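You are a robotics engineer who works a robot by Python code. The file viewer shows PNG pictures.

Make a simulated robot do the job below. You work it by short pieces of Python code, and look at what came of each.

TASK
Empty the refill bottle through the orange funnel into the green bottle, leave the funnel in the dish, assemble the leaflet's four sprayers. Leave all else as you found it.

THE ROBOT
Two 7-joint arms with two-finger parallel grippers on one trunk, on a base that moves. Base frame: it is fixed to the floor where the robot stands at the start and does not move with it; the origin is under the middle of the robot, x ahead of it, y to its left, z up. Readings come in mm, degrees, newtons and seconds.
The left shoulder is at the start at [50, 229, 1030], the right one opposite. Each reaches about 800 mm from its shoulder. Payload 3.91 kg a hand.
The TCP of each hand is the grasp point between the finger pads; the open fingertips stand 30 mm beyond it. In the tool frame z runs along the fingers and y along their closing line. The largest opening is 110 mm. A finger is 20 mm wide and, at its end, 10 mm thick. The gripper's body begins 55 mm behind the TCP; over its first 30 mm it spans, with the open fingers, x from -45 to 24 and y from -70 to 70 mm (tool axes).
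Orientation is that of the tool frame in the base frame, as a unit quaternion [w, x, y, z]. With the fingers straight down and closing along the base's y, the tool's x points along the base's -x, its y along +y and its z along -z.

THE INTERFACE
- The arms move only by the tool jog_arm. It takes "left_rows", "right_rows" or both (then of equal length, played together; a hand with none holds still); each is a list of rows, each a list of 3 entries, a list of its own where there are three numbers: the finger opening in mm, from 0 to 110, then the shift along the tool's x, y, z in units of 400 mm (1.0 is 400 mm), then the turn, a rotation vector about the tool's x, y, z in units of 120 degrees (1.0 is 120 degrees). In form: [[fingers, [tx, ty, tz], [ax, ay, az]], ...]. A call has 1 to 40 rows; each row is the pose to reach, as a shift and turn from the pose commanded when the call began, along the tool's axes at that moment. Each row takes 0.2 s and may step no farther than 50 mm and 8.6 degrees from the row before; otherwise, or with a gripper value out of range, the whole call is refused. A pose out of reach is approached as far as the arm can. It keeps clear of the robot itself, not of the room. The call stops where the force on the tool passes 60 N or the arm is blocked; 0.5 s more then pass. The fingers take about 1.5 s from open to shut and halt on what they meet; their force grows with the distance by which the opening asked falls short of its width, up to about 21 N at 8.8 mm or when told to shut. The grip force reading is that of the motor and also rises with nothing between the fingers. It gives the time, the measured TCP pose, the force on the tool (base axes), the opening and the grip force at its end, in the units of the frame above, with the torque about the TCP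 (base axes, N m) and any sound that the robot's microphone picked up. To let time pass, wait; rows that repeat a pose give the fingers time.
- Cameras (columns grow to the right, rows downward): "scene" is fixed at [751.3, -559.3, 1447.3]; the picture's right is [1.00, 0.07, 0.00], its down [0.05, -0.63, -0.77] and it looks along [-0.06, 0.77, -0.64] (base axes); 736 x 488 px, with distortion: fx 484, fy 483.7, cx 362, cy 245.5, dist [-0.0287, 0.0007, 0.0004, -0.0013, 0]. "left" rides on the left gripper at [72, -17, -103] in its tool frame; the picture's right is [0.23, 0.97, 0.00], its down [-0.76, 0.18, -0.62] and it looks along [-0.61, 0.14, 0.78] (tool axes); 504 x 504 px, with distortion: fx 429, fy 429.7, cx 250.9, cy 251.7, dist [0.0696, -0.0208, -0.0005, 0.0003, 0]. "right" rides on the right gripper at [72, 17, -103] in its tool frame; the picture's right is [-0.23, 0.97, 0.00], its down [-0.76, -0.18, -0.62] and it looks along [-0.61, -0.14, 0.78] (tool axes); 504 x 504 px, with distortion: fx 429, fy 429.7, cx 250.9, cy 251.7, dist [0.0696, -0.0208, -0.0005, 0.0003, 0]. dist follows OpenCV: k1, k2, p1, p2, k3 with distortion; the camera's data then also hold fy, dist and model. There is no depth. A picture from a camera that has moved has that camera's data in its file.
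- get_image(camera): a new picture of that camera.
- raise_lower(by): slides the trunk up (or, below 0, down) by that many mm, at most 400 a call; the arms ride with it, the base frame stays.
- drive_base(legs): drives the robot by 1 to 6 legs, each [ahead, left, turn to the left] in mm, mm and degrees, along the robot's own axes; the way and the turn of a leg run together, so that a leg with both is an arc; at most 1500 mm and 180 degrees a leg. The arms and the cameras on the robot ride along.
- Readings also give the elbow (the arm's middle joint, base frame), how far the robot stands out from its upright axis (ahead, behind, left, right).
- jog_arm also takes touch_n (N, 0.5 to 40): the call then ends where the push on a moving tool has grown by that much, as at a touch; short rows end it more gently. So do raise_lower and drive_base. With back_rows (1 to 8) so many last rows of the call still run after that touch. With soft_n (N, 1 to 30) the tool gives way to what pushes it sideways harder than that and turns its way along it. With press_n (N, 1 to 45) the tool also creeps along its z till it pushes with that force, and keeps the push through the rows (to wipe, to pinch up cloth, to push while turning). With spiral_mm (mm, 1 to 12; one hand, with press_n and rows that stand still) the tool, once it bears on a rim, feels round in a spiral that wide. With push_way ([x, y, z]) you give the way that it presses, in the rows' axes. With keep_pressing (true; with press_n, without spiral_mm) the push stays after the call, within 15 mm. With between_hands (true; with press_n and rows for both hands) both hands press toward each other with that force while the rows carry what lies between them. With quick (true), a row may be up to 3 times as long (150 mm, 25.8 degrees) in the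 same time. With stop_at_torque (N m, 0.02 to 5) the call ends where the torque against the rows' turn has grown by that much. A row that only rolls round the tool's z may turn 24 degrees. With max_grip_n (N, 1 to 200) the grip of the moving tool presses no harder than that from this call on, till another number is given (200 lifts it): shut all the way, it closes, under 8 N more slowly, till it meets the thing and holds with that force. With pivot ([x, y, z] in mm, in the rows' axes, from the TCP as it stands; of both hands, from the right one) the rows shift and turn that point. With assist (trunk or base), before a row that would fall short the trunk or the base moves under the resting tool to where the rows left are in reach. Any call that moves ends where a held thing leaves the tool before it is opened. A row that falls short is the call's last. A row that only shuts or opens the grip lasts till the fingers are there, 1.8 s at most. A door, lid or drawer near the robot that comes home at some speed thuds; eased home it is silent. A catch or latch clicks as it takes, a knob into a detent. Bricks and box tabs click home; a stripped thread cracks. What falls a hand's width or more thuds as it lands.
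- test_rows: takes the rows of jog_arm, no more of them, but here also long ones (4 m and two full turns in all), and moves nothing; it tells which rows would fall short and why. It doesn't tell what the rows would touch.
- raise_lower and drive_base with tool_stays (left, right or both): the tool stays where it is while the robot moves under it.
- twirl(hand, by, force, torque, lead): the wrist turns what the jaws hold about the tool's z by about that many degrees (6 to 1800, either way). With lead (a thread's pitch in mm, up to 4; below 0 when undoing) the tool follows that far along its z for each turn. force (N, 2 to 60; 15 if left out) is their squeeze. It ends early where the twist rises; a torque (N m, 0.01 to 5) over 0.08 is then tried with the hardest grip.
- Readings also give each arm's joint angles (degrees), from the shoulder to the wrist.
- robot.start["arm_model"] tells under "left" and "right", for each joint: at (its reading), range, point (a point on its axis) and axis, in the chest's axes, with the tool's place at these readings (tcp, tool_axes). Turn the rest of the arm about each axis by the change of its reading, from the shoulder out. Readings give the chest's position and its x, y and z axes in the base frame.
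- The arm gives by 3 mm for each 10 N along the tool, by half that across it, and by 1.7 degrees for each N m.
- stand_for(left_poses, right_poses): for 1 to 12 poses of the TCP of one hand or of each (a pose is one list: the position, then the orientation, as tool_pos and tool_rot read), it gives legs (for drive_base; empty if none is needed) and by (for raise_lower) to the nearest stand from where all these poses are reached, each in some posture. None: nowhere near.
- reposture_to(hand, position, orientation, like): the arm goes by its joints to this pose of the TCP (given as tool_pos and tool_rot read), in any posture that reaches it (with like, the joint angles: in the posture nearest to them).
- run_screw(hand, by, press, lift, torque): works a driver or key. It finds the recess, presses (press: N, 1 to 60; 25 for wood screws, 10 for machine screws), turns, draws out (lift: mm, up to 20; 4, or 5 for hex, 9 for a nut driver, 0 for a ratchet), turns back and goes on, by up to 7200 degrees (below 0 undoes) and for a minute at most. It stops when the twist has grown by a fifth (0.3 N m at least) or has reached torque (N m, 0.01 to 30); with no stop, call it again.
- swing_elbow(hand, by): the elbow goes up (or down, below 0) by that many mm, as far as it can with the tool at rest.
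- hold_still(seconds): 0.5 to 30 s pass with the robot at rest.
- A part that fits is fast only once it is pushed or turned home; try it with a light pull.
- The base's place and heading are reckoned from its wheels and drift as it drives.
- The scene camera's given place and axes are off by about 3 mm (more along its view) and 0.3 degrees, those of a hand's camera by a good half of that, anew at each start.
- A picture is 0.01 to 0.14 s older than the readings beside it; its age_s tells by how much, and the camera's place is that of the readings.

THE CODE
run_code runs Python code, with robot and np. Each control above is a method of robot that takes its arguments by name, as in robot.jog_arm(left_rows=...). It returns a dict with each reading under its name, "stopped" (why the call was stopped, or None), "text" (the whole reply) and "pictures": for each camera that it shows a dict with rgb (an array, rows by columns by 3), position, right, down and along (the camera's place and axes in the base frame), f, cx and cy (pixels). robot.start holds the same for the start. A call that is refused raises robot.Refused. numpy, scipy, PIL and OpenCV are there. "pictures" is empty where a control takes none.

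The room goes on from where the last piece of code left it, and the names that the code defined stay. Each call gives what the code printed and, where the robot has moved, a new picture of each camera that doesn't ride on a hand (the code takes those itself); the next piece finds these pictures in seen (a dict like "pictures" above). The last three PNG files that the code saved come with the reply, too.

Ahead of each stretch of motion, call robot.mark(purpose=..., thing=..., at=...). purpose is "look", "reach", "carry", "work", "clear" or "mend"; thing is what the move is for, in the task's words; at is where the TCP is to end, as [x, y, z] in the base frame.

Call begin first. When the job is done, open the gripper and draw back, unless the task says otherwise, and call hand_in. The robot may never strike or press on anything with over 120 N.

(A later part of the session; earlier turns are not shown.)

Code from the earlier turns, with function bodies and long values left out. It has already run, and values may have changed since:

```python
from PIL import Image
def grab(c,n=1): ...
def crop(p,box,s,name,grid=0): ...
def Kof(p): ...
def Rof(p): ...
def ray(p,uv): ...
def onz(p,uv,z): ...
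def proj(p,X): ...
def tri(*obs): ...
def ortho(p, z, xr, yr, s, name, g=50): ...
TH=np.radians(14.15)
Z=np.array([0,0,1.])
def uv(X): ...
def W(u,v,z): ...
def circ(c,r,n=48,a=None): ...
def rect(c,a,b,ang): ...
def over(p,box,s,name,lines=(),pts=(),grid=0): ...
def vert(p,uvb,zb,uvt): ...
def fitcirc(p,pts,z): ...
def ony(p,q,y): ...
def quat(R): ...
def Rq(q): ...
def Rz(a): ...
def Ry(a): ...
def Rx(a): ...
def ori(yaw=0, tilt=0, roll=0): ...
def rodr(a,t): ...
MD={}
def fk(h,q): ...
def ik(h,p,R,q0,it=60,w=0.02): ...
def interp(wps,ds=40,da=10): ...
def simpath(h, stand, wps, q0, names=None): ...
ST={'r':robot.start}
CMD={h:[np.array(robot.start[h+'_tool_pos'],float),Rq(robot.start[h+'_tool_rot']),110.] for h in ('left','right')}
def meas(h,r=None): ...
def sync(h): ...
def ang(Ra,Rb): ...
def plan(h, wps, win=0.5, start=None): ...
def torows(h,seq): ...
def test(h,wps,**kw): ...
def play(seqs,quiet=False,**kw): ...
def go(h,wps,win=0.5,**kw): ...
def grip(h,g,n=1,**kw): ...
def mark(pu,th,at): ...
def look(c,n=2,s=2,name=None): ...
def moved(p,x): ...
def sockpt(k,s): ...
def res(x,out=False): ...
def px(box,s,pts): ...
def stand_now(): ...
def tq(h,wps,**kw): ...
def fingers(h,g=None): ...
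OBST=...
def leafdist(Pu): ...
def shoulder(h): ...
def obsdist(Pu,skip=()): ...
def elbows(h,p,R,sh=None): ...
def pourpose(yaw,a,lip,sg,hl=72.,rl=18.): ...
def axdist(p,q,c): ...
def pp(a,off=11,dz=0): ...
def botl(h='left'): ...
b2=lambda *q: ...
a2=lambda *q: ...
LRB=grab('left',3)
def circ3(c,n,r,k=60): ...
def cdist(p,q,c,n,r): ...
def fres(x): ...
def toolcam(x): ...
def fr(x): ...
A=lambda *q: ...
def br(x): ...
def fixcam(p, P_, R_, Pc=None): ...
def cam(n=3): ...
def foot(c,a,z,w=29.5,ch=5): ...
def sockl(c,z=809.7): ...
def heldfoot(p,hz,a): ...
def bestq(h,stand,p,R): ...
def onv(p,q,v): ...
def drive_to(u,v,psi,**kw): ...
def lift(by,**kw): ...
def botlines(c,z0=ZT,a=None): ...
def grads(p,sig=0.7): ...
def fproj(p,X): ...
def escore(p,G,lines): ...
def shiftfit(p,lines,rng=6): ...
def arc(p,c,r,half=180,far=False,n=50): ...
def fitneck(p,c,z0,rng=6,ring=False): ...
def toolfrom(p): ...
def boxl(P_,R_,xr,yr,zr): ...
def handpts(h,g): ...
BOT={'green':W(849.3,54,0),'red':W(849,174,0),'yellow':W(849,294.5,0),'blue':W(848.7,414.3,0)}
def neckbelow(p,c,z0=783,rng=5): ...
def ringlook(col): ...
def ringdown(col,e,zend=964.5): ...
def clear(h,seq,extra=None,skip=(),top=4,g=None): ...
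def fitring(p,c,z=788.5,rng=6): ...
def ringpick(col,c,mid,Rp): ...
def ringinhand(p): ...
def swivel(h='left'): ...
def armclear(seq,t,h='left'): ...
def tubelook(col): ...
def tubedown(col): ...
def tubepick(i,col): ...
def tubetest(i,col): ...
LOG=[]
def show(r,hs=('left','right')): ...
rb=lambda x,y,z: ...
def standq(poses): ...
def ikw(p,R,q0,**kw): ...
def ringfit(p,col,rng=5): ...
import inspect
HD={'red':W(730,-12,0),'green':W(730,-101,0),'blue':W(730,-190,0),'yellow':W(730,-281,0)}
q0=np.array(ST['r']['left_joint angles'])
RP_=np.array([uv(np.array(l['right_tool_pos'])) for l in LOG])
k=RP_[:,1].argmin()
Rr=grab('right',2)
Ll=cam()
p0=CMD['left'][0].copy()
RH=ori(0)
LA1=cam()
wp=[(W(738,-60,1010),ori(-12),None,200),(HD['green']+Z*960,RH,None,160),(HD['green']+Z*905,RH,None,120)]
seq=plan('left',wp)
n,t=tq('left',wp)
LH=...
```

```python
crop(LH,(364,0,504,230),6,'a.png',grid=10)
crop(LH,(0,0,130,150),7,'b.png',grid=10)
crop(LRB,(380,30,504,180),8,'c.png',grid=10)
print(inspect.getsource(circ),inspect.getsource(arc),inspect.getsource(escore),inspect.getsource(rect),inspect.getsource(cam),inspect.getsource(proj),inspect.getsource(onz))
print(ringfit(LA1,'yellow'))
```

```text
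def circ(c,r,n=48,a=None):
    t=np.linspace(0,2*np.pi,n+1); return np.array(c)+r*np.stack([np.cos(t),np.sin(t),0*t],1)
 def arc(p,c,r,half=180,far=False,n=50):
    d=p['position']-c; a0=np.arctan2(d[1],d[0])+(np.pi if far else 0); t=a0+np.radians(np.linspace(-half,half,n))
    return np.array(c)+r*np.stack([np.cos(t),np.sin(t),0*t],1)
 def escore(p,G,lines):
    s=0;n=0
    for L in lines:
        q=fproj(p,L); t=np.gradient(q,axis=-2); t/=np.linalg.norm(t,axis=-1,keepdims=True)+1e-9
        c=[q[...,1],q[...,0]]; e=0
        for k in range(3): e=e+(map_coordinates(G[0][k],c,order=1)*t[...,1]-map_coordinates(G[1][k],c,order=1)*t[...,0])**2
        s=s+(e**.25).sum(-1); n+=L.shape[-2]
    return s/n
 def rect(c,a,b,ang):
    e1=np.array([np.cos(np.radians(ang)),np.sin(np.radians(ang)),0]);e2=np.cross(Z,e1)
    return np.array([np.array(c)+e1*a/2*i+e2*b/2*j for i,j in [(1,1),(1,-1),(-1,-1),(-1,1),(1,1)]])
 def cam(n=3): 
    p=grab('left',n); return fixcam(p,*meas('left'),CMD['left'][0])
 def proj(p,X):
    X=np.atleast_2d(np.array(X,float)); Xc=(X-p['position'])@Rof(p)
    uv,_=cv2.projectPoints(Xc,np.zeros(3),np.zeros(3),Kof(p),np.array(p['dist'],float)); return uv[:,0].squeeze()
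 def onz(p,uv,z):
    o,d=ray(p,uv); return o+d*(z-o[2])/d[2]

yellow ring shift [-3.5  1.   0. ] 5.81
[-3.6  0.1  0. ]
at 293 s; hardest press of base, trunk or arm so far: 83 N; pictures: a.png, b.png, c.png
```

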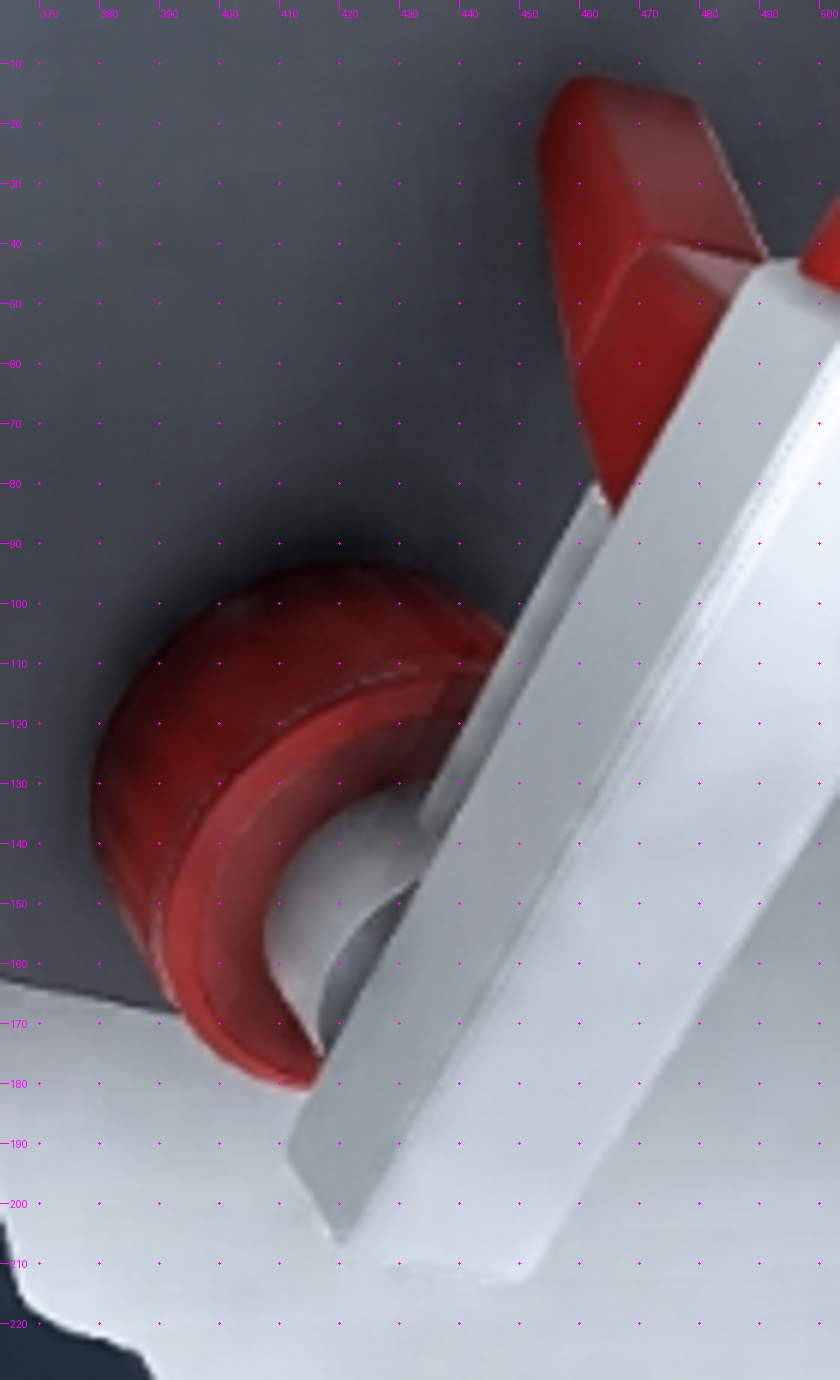

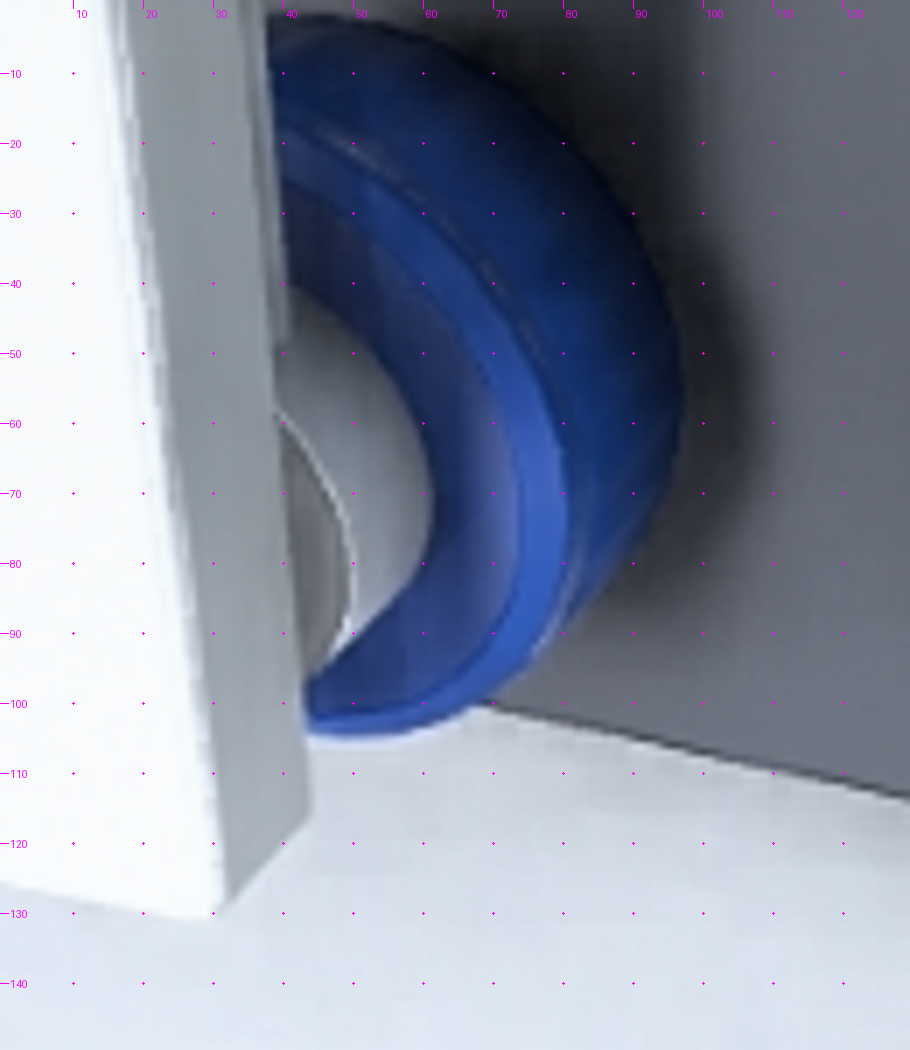

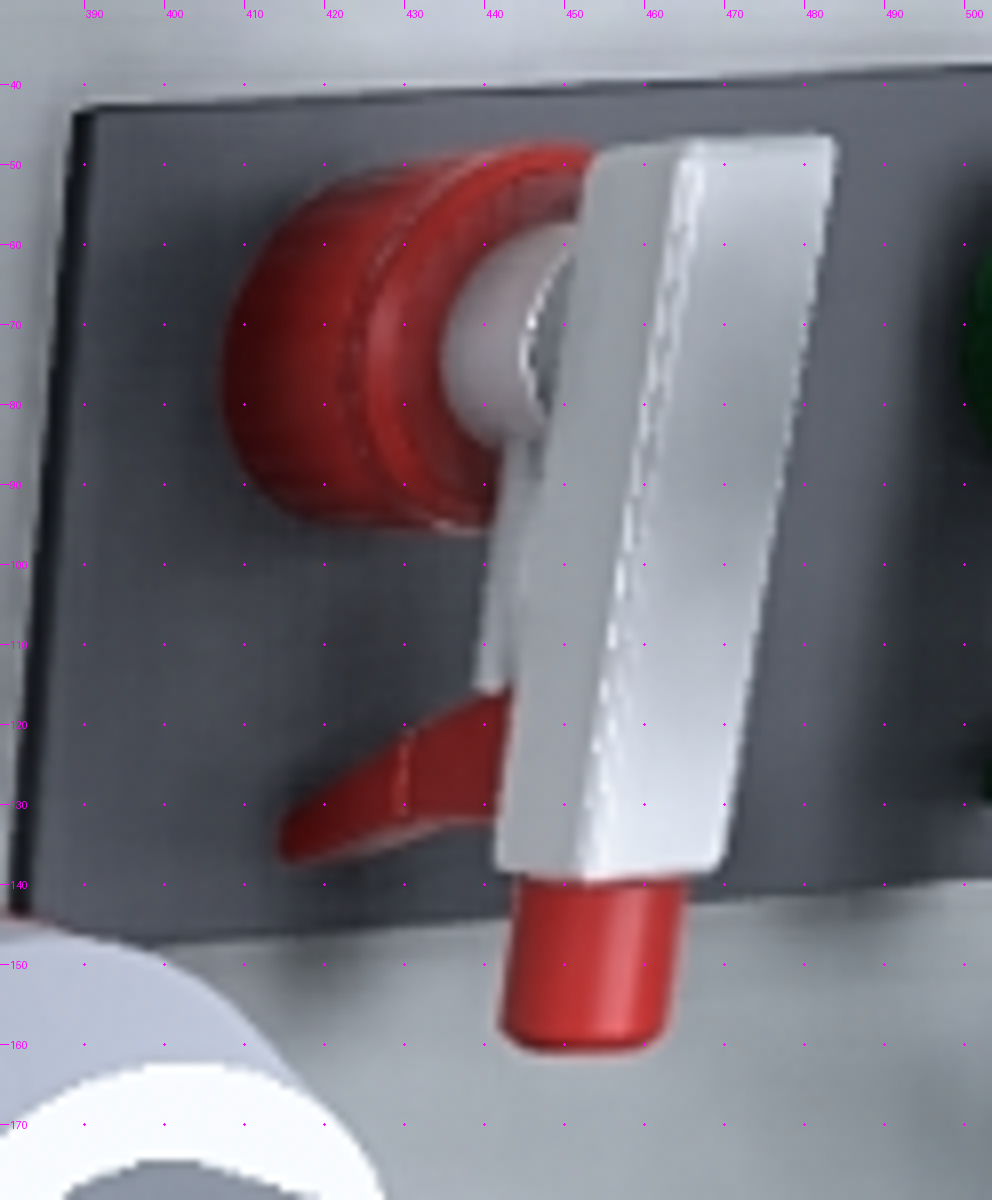

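```python
from scipy.optimize import least_squares
bR,bB,bG=((364,0,504,230),6),((0,0,130,150),7),((130,0,380,250),4)
def PX(b,pts): return np.array(px(b[0],b[1],pts))
C_={'red':dict(bot=PX(bR,[(350,562),(270,572),(200,610),(140,670),(103,740),(91,810),(430,578),(490,620)]),top=PX(bR,[(420,665),(330,690),(250,750),(185,830),(157,920),(160,975)]),ch=PX(bR,[(440,712),(350,735),(270,795),(215,870),(198,945),(205,1000),(240,1050),(300,1080)]),sb=PX(bR,[(440,781),(370,792),(300,840),(270,900),(266,950)]),st=PX(bR,[(410,885),(360,925),(330,975),(319,1030)])),
 'blue':dict(bot=PX(bB,[(300,14),(400,27),(500,80),(600,180),(660,280),(685,380)]),top=PX(bB,[(330,135),(420,200),(500,290),(560,400),(582,500),(575,580)]),ch=PX(bB,[(330,195),(410,260),(480,350),(515,450),(522,540),(500,630),(440,690),(360,712)]),sb=PX(bB,[(300,290),(370,350),(420,440),(433,510)]),st=PX(bB,[(285,420),(330,490),(351,570),(345,630)])),
 'green':dict(bot=PX(bG,[(440,215),(400,228),(360,258),(330,310)]),top=PX(bG,[(311,420),(322,480),(350,530),(378,556),(622,440),(610,490),(580,540),(552,565)]))}
def res(x):
    c=dict(red=x[0:2],green=x[2:4],blue=x[4:6]); r1,z2,r3,z3,r4,z5=x[6:12]; o=[]
    M_=dict(bot=(r1,782),top=(r1,z2),ch=(r3,z3),sb=(r4,z3),st=(r4,z5))
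    for col,D in C_.items():
        for k,q in D.items():
            r,z=M_[k]; o+=[np.linalg.norm(uv(onz(LH,a,z))[:2]-c[col])-r for a in q]
    o+=list((c['red']+c['blue']-2*c['green'])*.5)
    return o
f=least_squares(res,[727,-12,727,-101,727,-190,18,805,15,808,10,825]); print(f.x.round(1),np.std(f.fun))
for z in (843.5,845):
  print('z',z,'green top',[uv(onz(LH,a,z))[:2].round(1).tolist() for a in PX(bG,[(482,0),(365,665),(682,30),(510,700),(372,682),(500,706)])])
  print(' red',[uv(onz(LH,a,z))[:2].round(1).tolist() for a in PX(bR,[(340,1245),(527,1283)])],' blue',[uv(onz(LH,a,z))[:2].round(1).tolist() for a in PX(bB,[(218,920)])])
for z in (826,828,830):
  print('z',z,' red',[uv(onz(LH,a,z))[:2].round(1).tolist() for a in PX(bR,[(286,1152),(752,263)])],' blue',[uv(onz(LH,a,z))[:2].round(1).tolist() for a in PX(bB,[(312,815),(265,0)])])
```

```text
[ 730.9  -10.6  731.8 -102.6  732.7 -194.7   18.3  806.2   16.2  809.8   10.7  824.3] 0.18570608762341514
z 843.5 green top [[683.5, -112.1], [743.9, -110.7], [681.8, -95.6], [744.5, -95.0], [745.7, -109.6], [745.4, -95.9]]
 red [[744.3, -20.3], [744.4, -5.3]]  blue [[746.4, -185.3]]
z 845 green top [[683.3, -112.2], [743.1, -110.8], [681.6, -95.8], [743.7, -95.2], [744.9, -109.7], [744.6, -96.1]]
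 red [[743.5, -21.2], [743.6, -6.3]]  blue [[745.6, -184.7]]
z 826  red [[746.3, -18.0], [680.6, -19.4]]  blue [[747.5, -186.5], [704.1, -185.5]]
z 828  red [[745.3, -19.2], [680.3, -20.5]]  blue [[746.5, -185.8], [703.6, -184.7]]
z 830  red [[744.3, -20.3], [680.1, -21.6]]  blue [[745.6, -185.0], [703.1, -184.0]]
at 293 s; hardest press of base, trunk or arm so far: 83 N; pictures: none, as the robot has not moved
```

```python
HD={'red':W(730.9,-10.8,0),'green':W(731.8,-102.8,0),'blue':W(732.7,-194.8,0),'yellow':W(733.6,-286.8,0)}
def headlines(p,P_,ang):
    # P_: point on the collar's axis at the collar's bottom; ang: direction of the head's back, table frame
    e1=Rz(np.degrees(TH)+ang)@np.array([1.,0,0]); e2=np.cross(Z,e1); T_=P_+Z*61.5
    ln=lambda a,b,n=30: a+np.outer(np.linspace(0,1,n),b-a)
    return [ln(T_-e1*48+e2*8,T_+e1*12+e2*8),ln(T_-e1*48-e2*8,T_+e1*12-e2*8),ln(T_+e1*14-e2*6,T_+e1*14+e2*6,12),circ(P_,18.3),circ(P_+Z*24.2,18.3)]
over(LH,(130,0,380,250),4,'a.png',headlines(LH,HD['green']+Z*782,0.8))
err=LH['P']-CMD['left'][0]; print('pose err',uv(err))
RH=ori(0.8)
mark('reach','green spray head',HD['green']+Z*857)
go('left',[(HD['green']+Z*890,RH,34,60),(HD['green']+Z*857,RH,34,70)],win=0.3)
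grip('left',0)
LG=cam(); over(LG,(130,0,380,280),3,'b.png',headlines(LG,np.r_[LG['P'][:2],782],0.8))
```

```text
pose err [ 0.1 -0.3  0. ]
left uvz [ 731.7 -104.   857. ] cmd-err [-0.1 -1.2  0. ] 0.4 deg gap 33.9 gf 0.0 F [-0.2 -0.7  0.3] T [0.0, 0.02, -0.01] q [  90.   11. -119.   93.   89.  -61.   92.] elb [ 721.  158. 1192.]
t 294.9 stopped: None | left joints allow a turn about the tool's z of: [260.0, -80.0] / hardest press of base, trunk or arm so far: 83 N / stops so far: 1
   chest z 1201.2 right q [  8.  61.  -6. 122.]
left uvz [ 731.7 -104.   856.9] cmd-err [-0.1 -1.2 -0.1] 0.4 deg gap 19.8 gf 21.6 F [ 0.4  0.5 -0.2] T [0.02, -0.04, 0.02] q [  90.   11. -119.   93.   89.  -61.   93.] elb [ 721.  158. 1192.]
t 295.4 stopped: None | left joints allow a turn about the tool's z of: [260.0, -80.0] / hardest press of base, trunk or arm so far: 83 N / stops so far: 1
   chest z 1201.2 right q [  8.  61.  -6. 122.]
at 295 s; hardest press of base, trunk or arm so far: 83 N; pictures: scene, a.png, b.png
```

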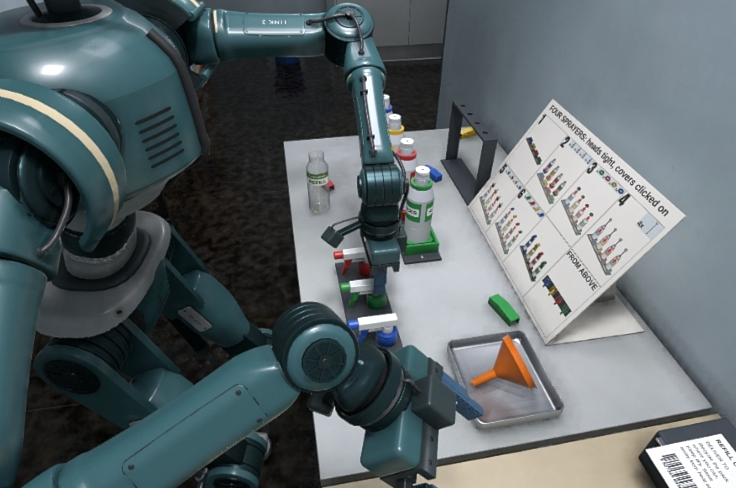

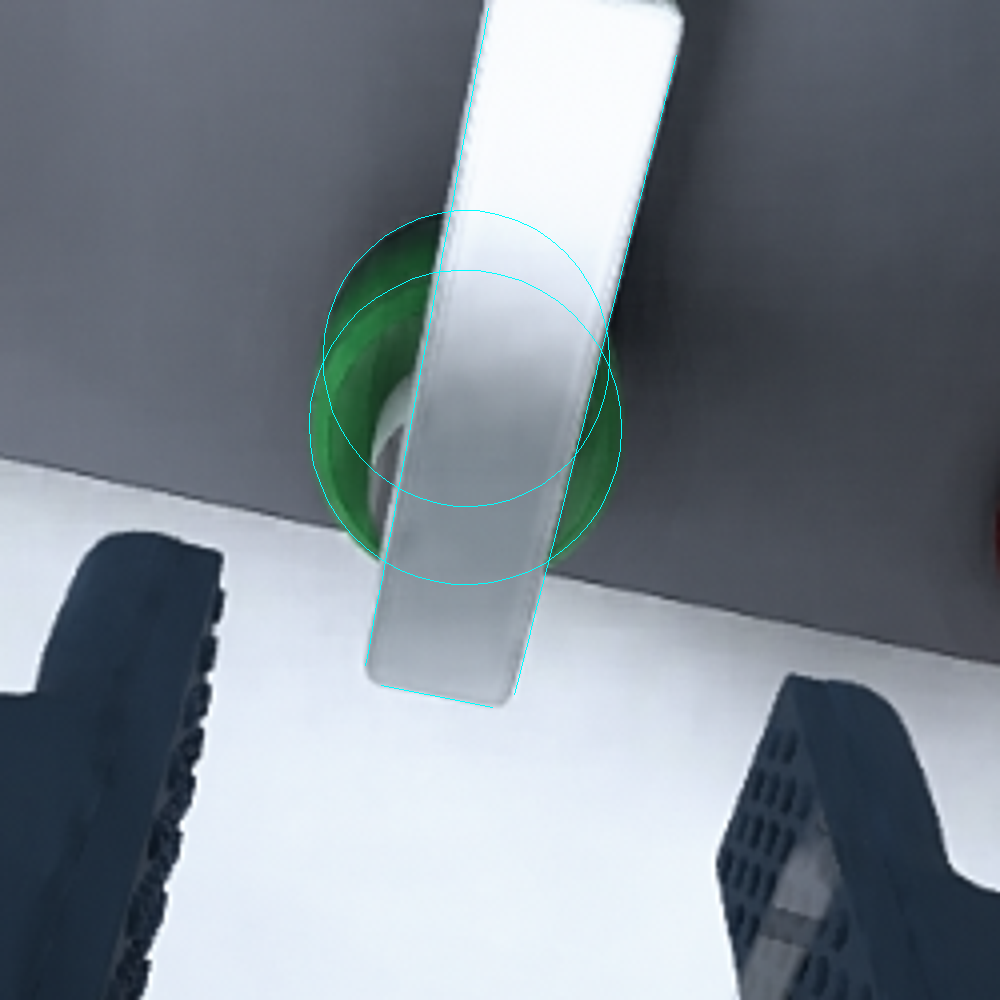

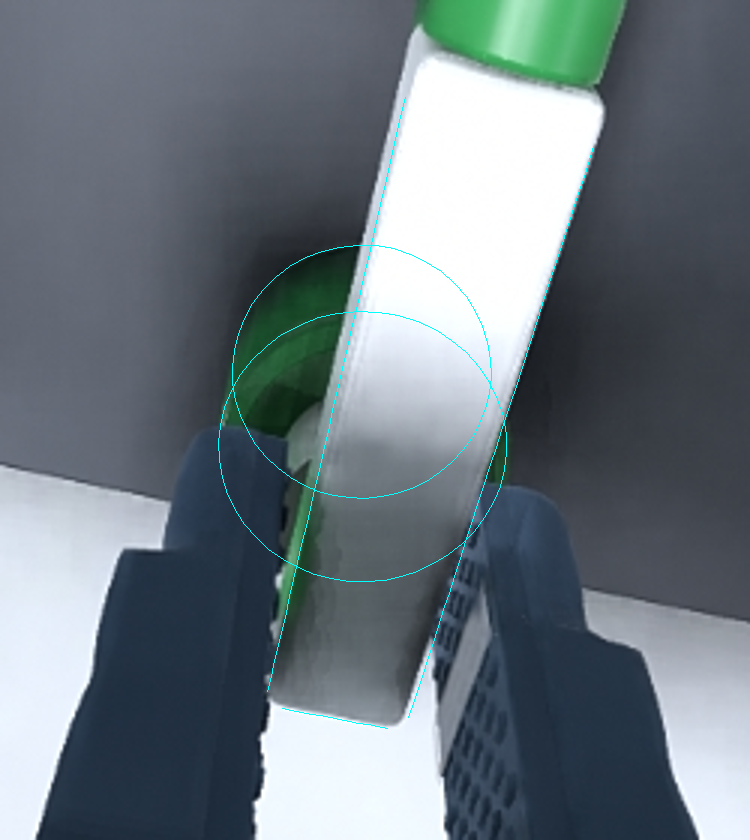

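```python
c=np.r_[CMD['left'][0][:2],0]
mark('mend','green spray head',c+Z*817)
grip('left',50)
go('left',[(c+Z*817,RH,50,80)],win=0.3)
grip('left',0)
LG=cam(); over(LG,(100,0,400,330),3,'b.png',headlines(LG,np.r_[LG['P'][:2],782],0.8))
```

```text
left uvz [ 731.7 -104.   856.9] cmd-err [-0.1 -1.2 -0.1] 0.4 deg gap 49.7 gf 0.0 F [ 0.3  0.  -0.5] T [-0.03, -0.03, -0.02] q [  90.   11. -119.   93.   89.  -61.   93.] elb [ 721.  158. 1192.]
t 296.2 stopped: None | left joints allow a turn about the tool's z of: [260.0, -80.0] / hardest press of base, trunk or arm so far: 83 N / stops so far: 1
   chest z 1201.2 right q [  8.  61.  -6. 122.]
left uvz [ 732.6 -102.1  817.3] cmd-err [0.8 0.7 0.3] 0.4 deg gap 49.7 gf 0.0 F [ 0.2 -0.5 -0.5] T [0.02, -0.05, 0.01] q [  86.    9. -122.   89.   86.  -58.   92.] elb [ 720.  152. 1173.]
t 297.3 stopped: None | left joints allow a turn about the tool's z of: [260.0, -80.0] / hardest press of base, trunk or arm so far: 83 N / stops so far: 1
   chest z 1204.4 right q [  7.  61.  -6. 122.]
left uvz [ 732.5 -102.2  817.6] cmd-err [0.7 0.6 0.6] 0.4 deg gap 34.7 gf 21.1 F [-0.4  0.2 -0.6] T [-0.03, 0.0, 0.0] q [  86.    9. -122.   89.   86.  -58.   92.] elb [ 718.  148. 1170.]
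t 298.1 stopped: None | left joints allow a turn about the tool's z of: [260.0, -80.0] / hardest press of base, trunk or arm so far: 83 N / stops so far: 1
   chest z 1204.4 right q [  7.  61.  -6. 122.]
at 298 s; hardest press of base, trunk or arm so far: 83 N; pictures: scene, b.png
```

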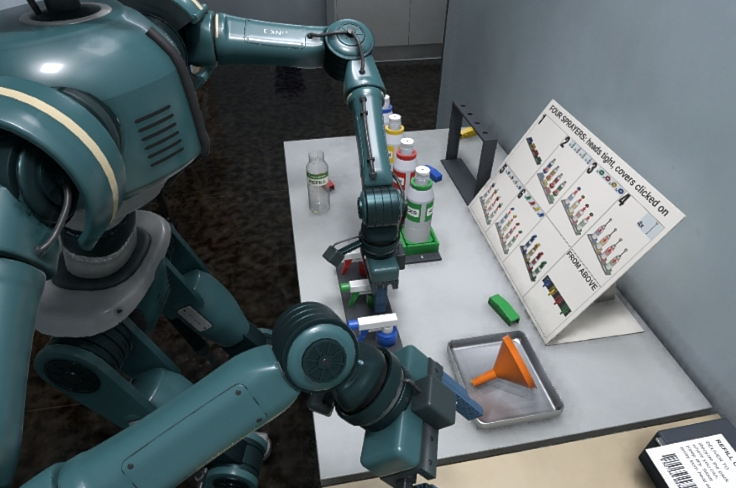

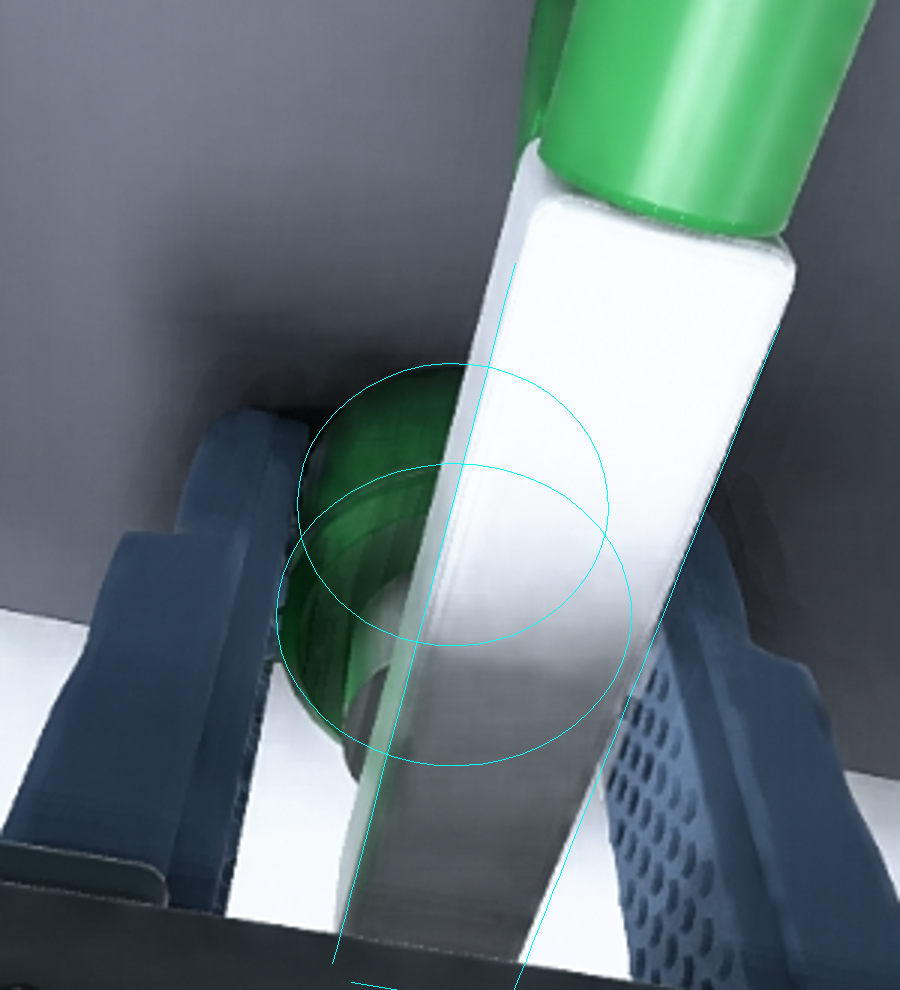

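```python
HELD=np.array([[x,0,-18,10] for x in range(-10,70,10)]+[[0,0,18,19],[45,0,10,7],[55,0,26,5]],float)
def held_off(p):
    # collar axis in the tool frame from the body's outline
    P_,R_=p['P'],p['R']; return P_,R_
n=BOT['green']+W(-.3,1,0); BOT['green']=n
RS=ori(90)
c=np.r_[CMD['left'][0][:2],0]
mark('carry','green spray head',n+Z*1030)
wp=[(c+Z*860,None,None,90),(c+Z*900,None,None,150),(W(765,-55,1015),ori(40),None,170),(n+Z*1030,RS,None,140)]
seq=plan('left',wp); clear('left',seq,HELD,skip=('heads',)); k,t=tq('left',wp); print(k,t[:200])
if 'short' not in t:
    play({'left':seq})
    LN=cam(); d=ringfit(LN,'green')
    over(LN,(100,0,400,330),3,'b.png',headlines(LN,LN['P']-Z*35.5,90)+[circ(n+d+Z*941.5,21.5),circ(n+d+Z*967.5,13.7),circ(n+d+Z*932,21.5)])
```

```text
clear [('table', (4, 0, [0.0, 0.0, 18.0])), ('greenN', (23, 15, [0.0, 0.0, 18.0])), ('green', (62, 14, [0.0, 0.0, 18.0])), ('redN', (88, 17, [0.0, 0.0, 18.0]))]
18 every row is in reach
left uvz [ 848.1   60.2 1030.5] cmd-err [-0.9  0.7  0.5] 0.4 deg gap 34.7 gf 21.3 F [-0.6  0.   0.4] T [0.0, -0.03, 0.01] q [ 112.   38. -118.   93.  106.  -76.  148.] elb [ 678.  300. 1291.]
t 302.2 stopped: None | left joints allow a turn about the tool's z of: [320.0, -30.0] / hardest press of base, trunk or arm so far: 83 N / stops so far: 1
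   chest z 1204.5 right q [  7.  61.  -6. 122.]
green ring shift [ 0.2 -0.5  0. ] 4.36
at 302 s; hardest press of base, trunk or arm so far: 83 N; pictures: scene, b.png
```

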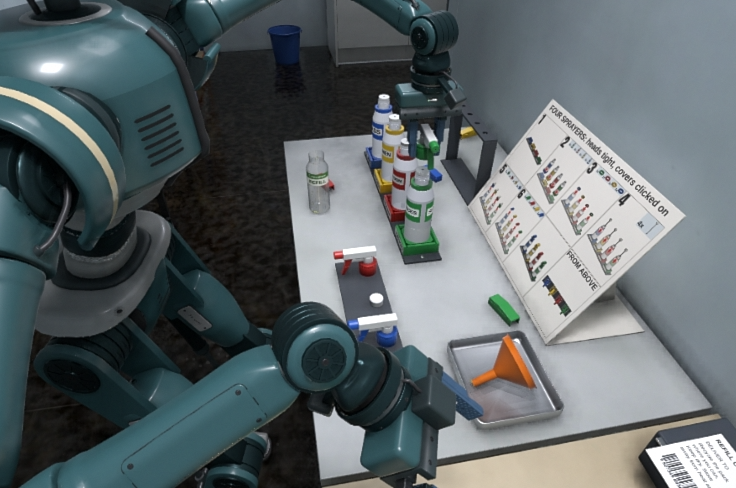

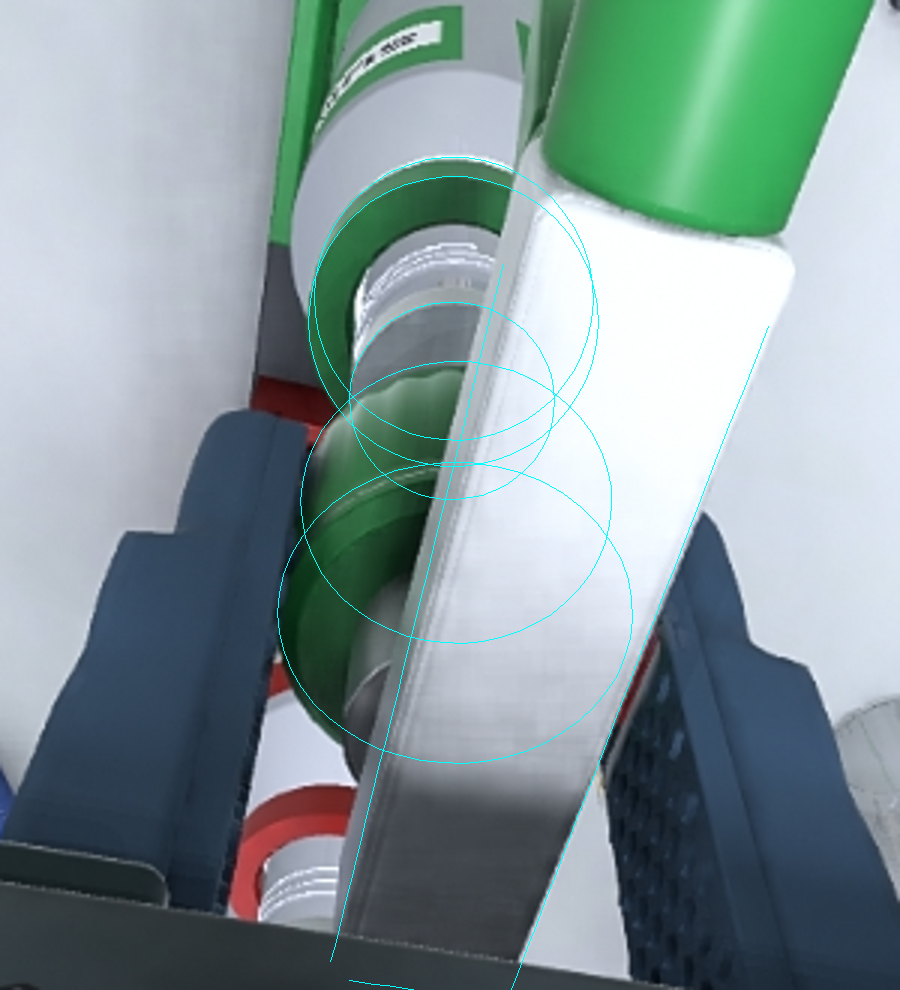

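```python
BOT['green']=n=n+d
print(uv(LN['P']-n), uv(LN['P']-CMD['left'][0]))
go('left',[(n+Z*1008,RS,None,60)],win=0.3,quiet=True)
r=go('left',[(n+Z*974,RS,None,18)],win=0.1,touch_n=4)
LD=cam(); over(LD,(100,0,400,330),3,'b.png',headlines(LD,LD['P']-Z*35.5,90)+[circ(n+Z*941.5,21.5),circ(n+Z*932,21.5)])
```

```text
[  -0.9    1.  1030.4] [-0.7  0.6  0.4]
left uvz [848.7  59.8 980.4] cmd-err [-0.6  0.8  6.4] 0.2 deg gap 34.7 gf 20.9 F [0.6 1.1 0.2] T [0.01, 0.06, -0.04] q [ 107.   37. -120.   92.  103.  -70.  150.] elb [ 685.  293. 1270.]
t 305.8 stopped: stopped in row 10 (left hand): the force on the tool changed by as much as was asked; the commanded pose now lies on the row's line, as far along as the tool got | left joints allow a turn about the tool's z of: [320.0, -20.0] / hardest press of base, trunk or arm so far: 83 N / stops so far: 1 / stopped in row 10 (left hand): the force on the tool changed by as much as was asked; the commanded pose now lies on the row's line, as far along as the tool got
   chest z 1204.2 right q [  7.  61.  -6. 122.]
at 306 s; hardest press of base, trunk or arm so far: 83 N; pictures: scene, b.png
```

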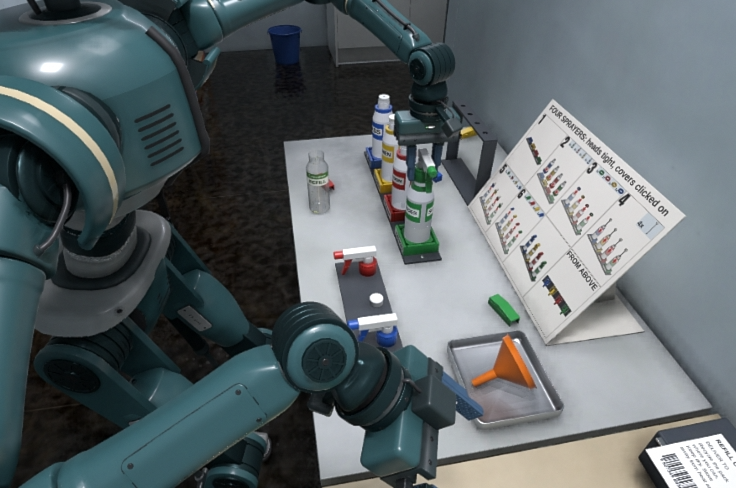

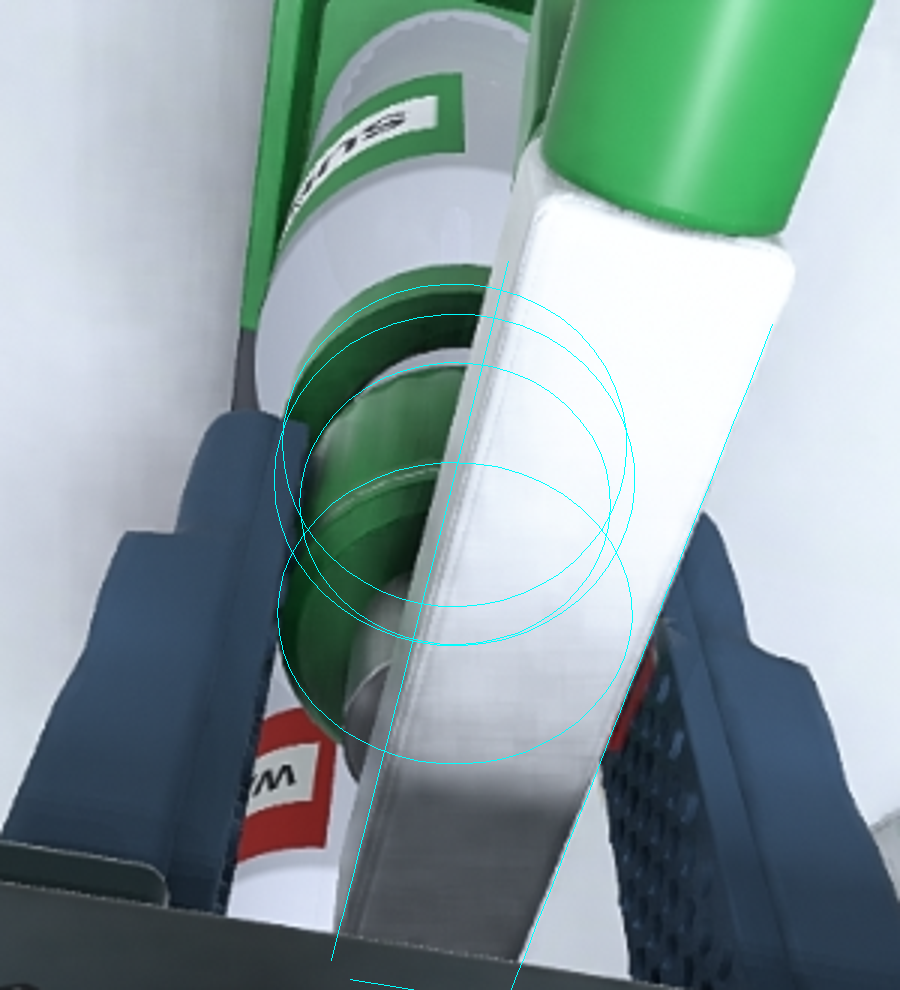

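```python
def yawof(R):
    b=ori(0); M_=R@b.T; return np.degrees(np.arctan2(M_[1,0],M_[0,0]))
def stroke(a,step=15,press=5,tq_=0.25):
    N=int(np.ceil(abs(a)/step)); g=CMD['left'][2]; q7=ST['r']['left_joint angles'][6]; z0=meas('left')[0][2]; y0=yawof(meas('left')[1])
    rows=[[float(g),[0,0,0],[0,0,float(a*(i+1)/N/120)]] for i in range(N)]
    kw=dict(stop_at_torque=tq_)
    if press: kw['press_n']=press
    r=robot.jog_arm(left_rows=rows,**kw); ST['r']=r; sync('left'); show(r,['left'])
    p,R=meas('left'); print('q7 change %.0f  yaw %.1f -> %.1f  dz %.1f'%(r['left_joint angles'][6]-q7,y0,yawof(R),p[2]-z0)); return r
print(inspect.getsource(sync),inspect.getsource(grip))
mark('work','green spray head',n+Z*977)
r=stroke(315)
print(r['text'][:1500])
LD=cam(); over(LD,(100,0,400,330),3,'b.png',headlines(LD,LD['P']-Z*35.5,yawof(LD['R']))+[circ(n+Z*941.5,21.5),circ(n+Z*932,21.5)])
```

```text
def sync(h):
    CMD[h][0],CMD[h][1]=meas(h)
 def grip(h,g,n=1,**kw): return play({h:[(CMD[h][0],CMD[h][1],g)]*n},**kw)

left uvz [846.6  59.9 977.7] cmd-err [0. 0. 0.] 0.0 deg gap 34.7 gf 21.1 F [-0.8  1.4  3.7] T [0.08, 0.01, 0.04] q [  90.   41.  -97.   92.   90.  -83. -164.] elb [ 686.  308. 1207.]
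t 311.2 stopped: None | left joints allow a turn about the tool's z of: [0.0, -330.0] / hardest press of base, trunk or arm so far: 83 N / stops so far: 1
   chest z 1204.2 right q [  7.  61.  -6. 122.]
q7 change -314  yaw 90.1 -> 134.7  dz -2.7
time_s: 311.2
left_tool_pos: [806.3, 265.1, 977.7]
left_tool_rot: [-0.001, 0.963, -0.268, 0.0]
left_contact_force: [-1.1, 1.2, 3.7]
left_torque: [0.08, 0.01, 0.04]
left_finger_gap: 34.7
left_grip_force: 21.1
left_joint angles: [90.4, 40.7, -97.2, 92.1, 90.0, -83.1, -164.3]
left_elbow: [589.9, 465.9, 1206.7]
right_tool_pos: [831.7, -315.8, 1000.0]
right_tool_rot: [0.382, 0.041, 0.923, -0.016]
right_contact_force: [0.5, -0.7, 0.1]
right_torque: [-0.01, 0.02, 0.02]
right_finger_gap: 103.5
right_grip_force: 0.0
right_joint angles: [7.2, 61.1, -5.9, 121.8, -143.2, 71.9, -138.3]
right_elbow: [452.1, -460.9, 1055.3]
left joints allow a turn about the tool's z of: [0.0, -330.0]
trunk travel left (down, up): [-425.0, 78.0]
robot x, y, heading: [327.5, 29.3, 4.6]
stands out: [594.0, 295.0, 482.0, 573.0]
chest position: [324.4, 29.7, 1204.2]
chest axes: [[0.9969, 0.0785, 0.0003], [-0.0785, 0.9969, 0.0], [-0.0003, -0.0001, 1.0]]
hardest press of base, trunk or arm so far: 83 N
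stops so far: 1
at 312 s; hardest press of base, trunk or arm so far: 83 N; pictures: scene, b.png
```

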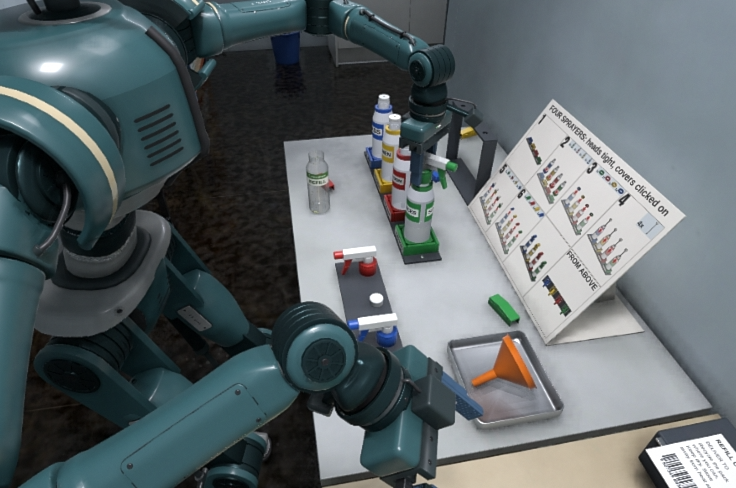

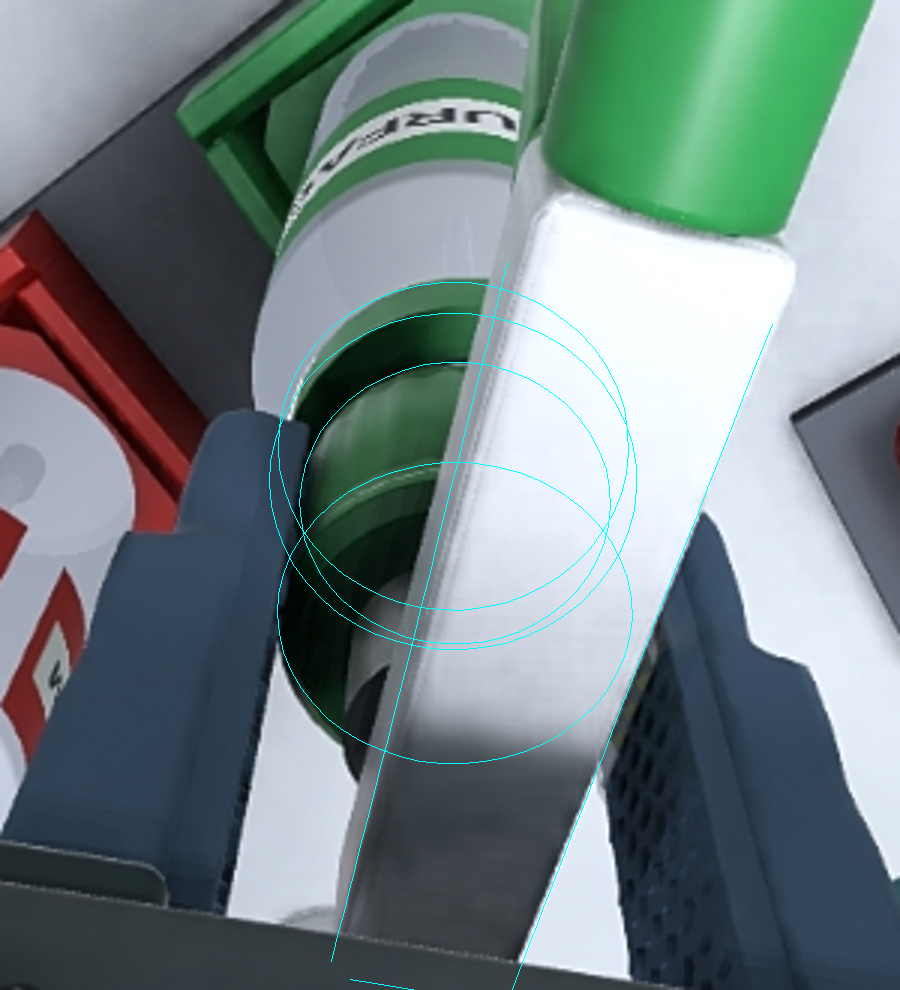

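```python
def regrip(n,z,back=180,g=50):
    p0,R0_,_=CMD['left']; zt=z+67; rows=[]
    def row(P_,a): rows.append([float(g),list(map(float,R0_.T@(P_-p0)/400)),[0,0,float(-a/120)]])
    up=[(.25,0),(.65,6),(.92,14),(1,22)]
    for s,a in up: row(np.r_[(p0+(n-p0)*s)[:2],p0[2]+(zt-p0[2])*s],a)
    N=int(np.ceil((back-44)/23))
    for i in range(N): row(n+Z*zt,22+(back-44)*(i+1)/N)
    for s,a in [(.92,14),(.65,6),(.25,0),(0,0)]: row(n+Z*(z+67*s),back-a)
    grip('left',g,quiet=True)
    r=robot.jog_arm(left_rows=rows); ST['r']=r; CMD['left']=[n+Z*z,R0_@Rz(-back),g]; show(r,['left'])
    if r['stopped']: sync('left')
    return r
mark('work','green spray head',n+Z*978.5)
r=regrip(n,978.5)
LD=cam(); over(LD,(100,0,400,330),3,'b.png',headlines(LD,np.r_[LD['P'][:2],942.2],yawof(LD['R'])+180)+[circ(n+Z*941.5,21.5),circ(n+Z*932,21.5)])
```

```text
left uvz [850.1  59.1 975.6] cmd-err [ 0.9  0.  -2.9] 0.2 deg gap 49.9 gf 0.1 F [0.1 0.9 0. ] T [-0.02, -0.02, 0.02] q [  94.   40. -102.   91.   92.  -80.   16.] elb [ 689.  302. 1217.]
t 315.8 stopped: None | left joints allow a turn about the tool's z of: [180.0, -160.0] / hardest press of base, trunk or arm so far: 83 N / stops so far: 1
   chest z 1204.7 right q [  7.  61.  -6. 122.]
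at 316 s; hardest press of base, trunk or arm so far: 83 N; pictures: scene, b.png
```

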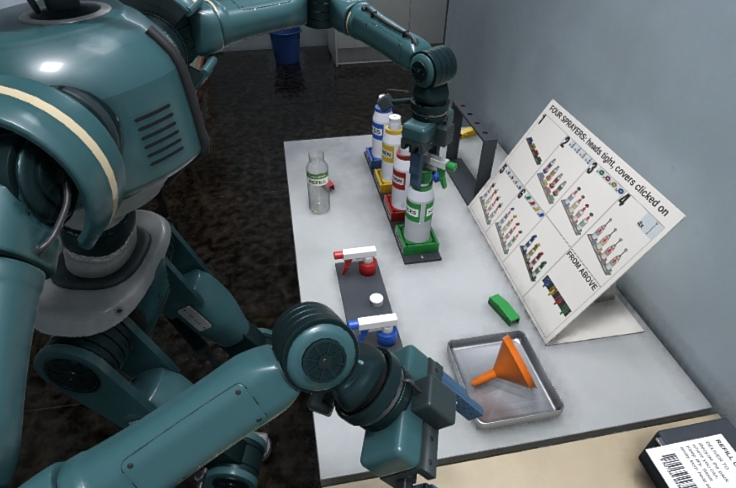

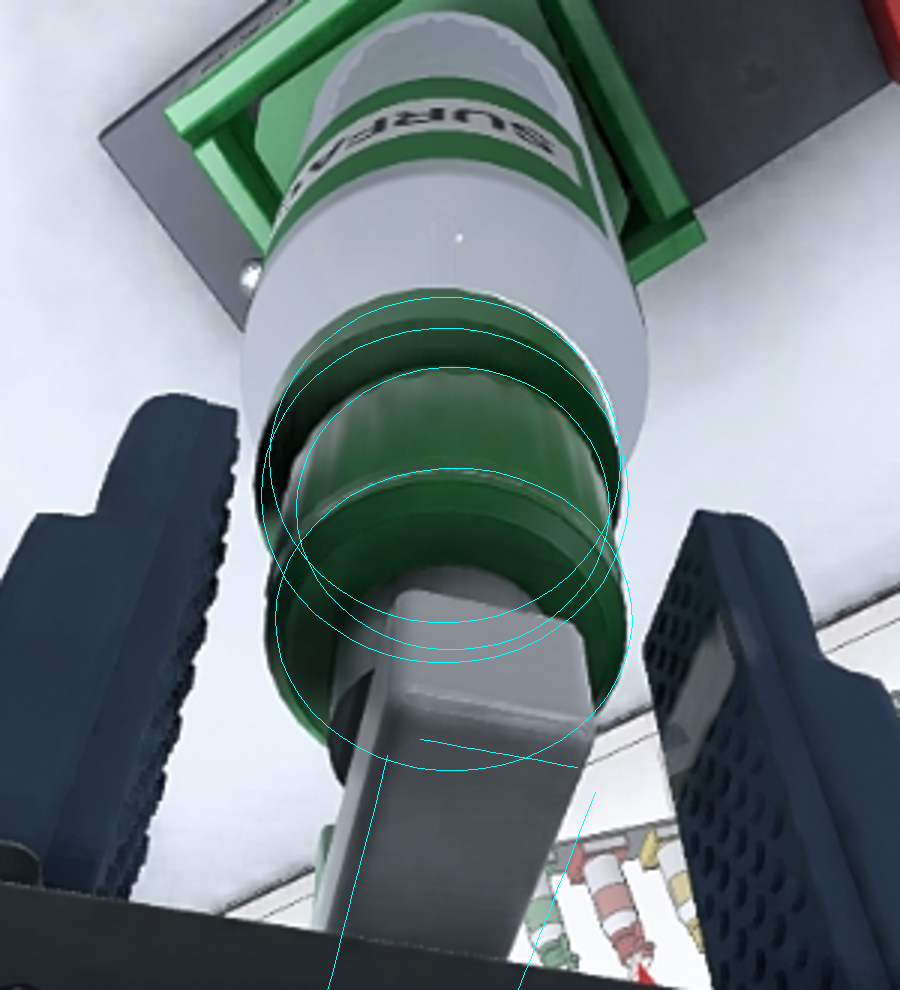

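```python
def stroke2(angs,press=5,tq_=0.25):
    g=CMD['left'][2]; q7=ST['r']['left_joint angles'][6]; z0=meas('left')[0][2]; y0=yawof(meas('left')[1])
    rows=[[float(g),[0,0,0],[0,0,float(a/120)]] for a in angs]
    kw=dict(stop_at_torque=tq_)
    if press: kw['press_n']=press
    r=robot.jog_arm(left_rows=rows,**kw); ST['r']=r; sync('left'); show(r,['left'])
    p,R=meas('left'); print('q7 change %.0f  yaw %.1f -> %.1f  dz %.1f'%(r['left_joint angles'][6]-q7,y0,yawof(R),p[2]-z0)); return r
grip('left',0)
r=stroke2(list(range(15,106,15))+list(range(110,179,5)))
LD=cam(); over(LD,(100,0,400,330),3,'b.png',[])
```

```text
left uvz [850.1  59.  975.7] cmd-err [ 0.9 -0.1 -2.8] 0.7 deg gap 34.8 gf 21.0 F [-0.5 -0.8  0.1] T [-0.02, 0.0, 0.04] q [  94.   40. -102.   91.   92.  -80.   16.] elb [ 689.  302. 1217.]
t 320.2 stopped: None | left joints allow a turn about the tool's z of: [180.0, -160.0] / hardest press of base, trunk or arm so far: 83 N / stops so far: 1
   chest z 1204.7 right q [  7.  61.  -6. 122.]
left uvz [850.9  57.6 974.9] cmd-err [0. 0. 0.] 0.0 deg gap 34.7 gf 20.7 F [-2.7 -0.   4.6] T [-0.18, 0.3, 0.01] q [  88.   40.  -94.   91.   89.  -85. -160.] elb [ 688.  307. 1194.]
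t 324.9 stopped: None | left joints allow a turn about the tool's z of: [10.0, -330.0] / hardest press of base, trunk or arm so far: 83 N / stops so far: 1
   chest z 1205.4 right q [  7.  61.  -6. 122.]
q7 change -176  yaw -44.6 -> 139.9  dz -0.8
at 326 s; hardest press of base, trunk or arm so far: 83 N; pictures: scene, b.png
```

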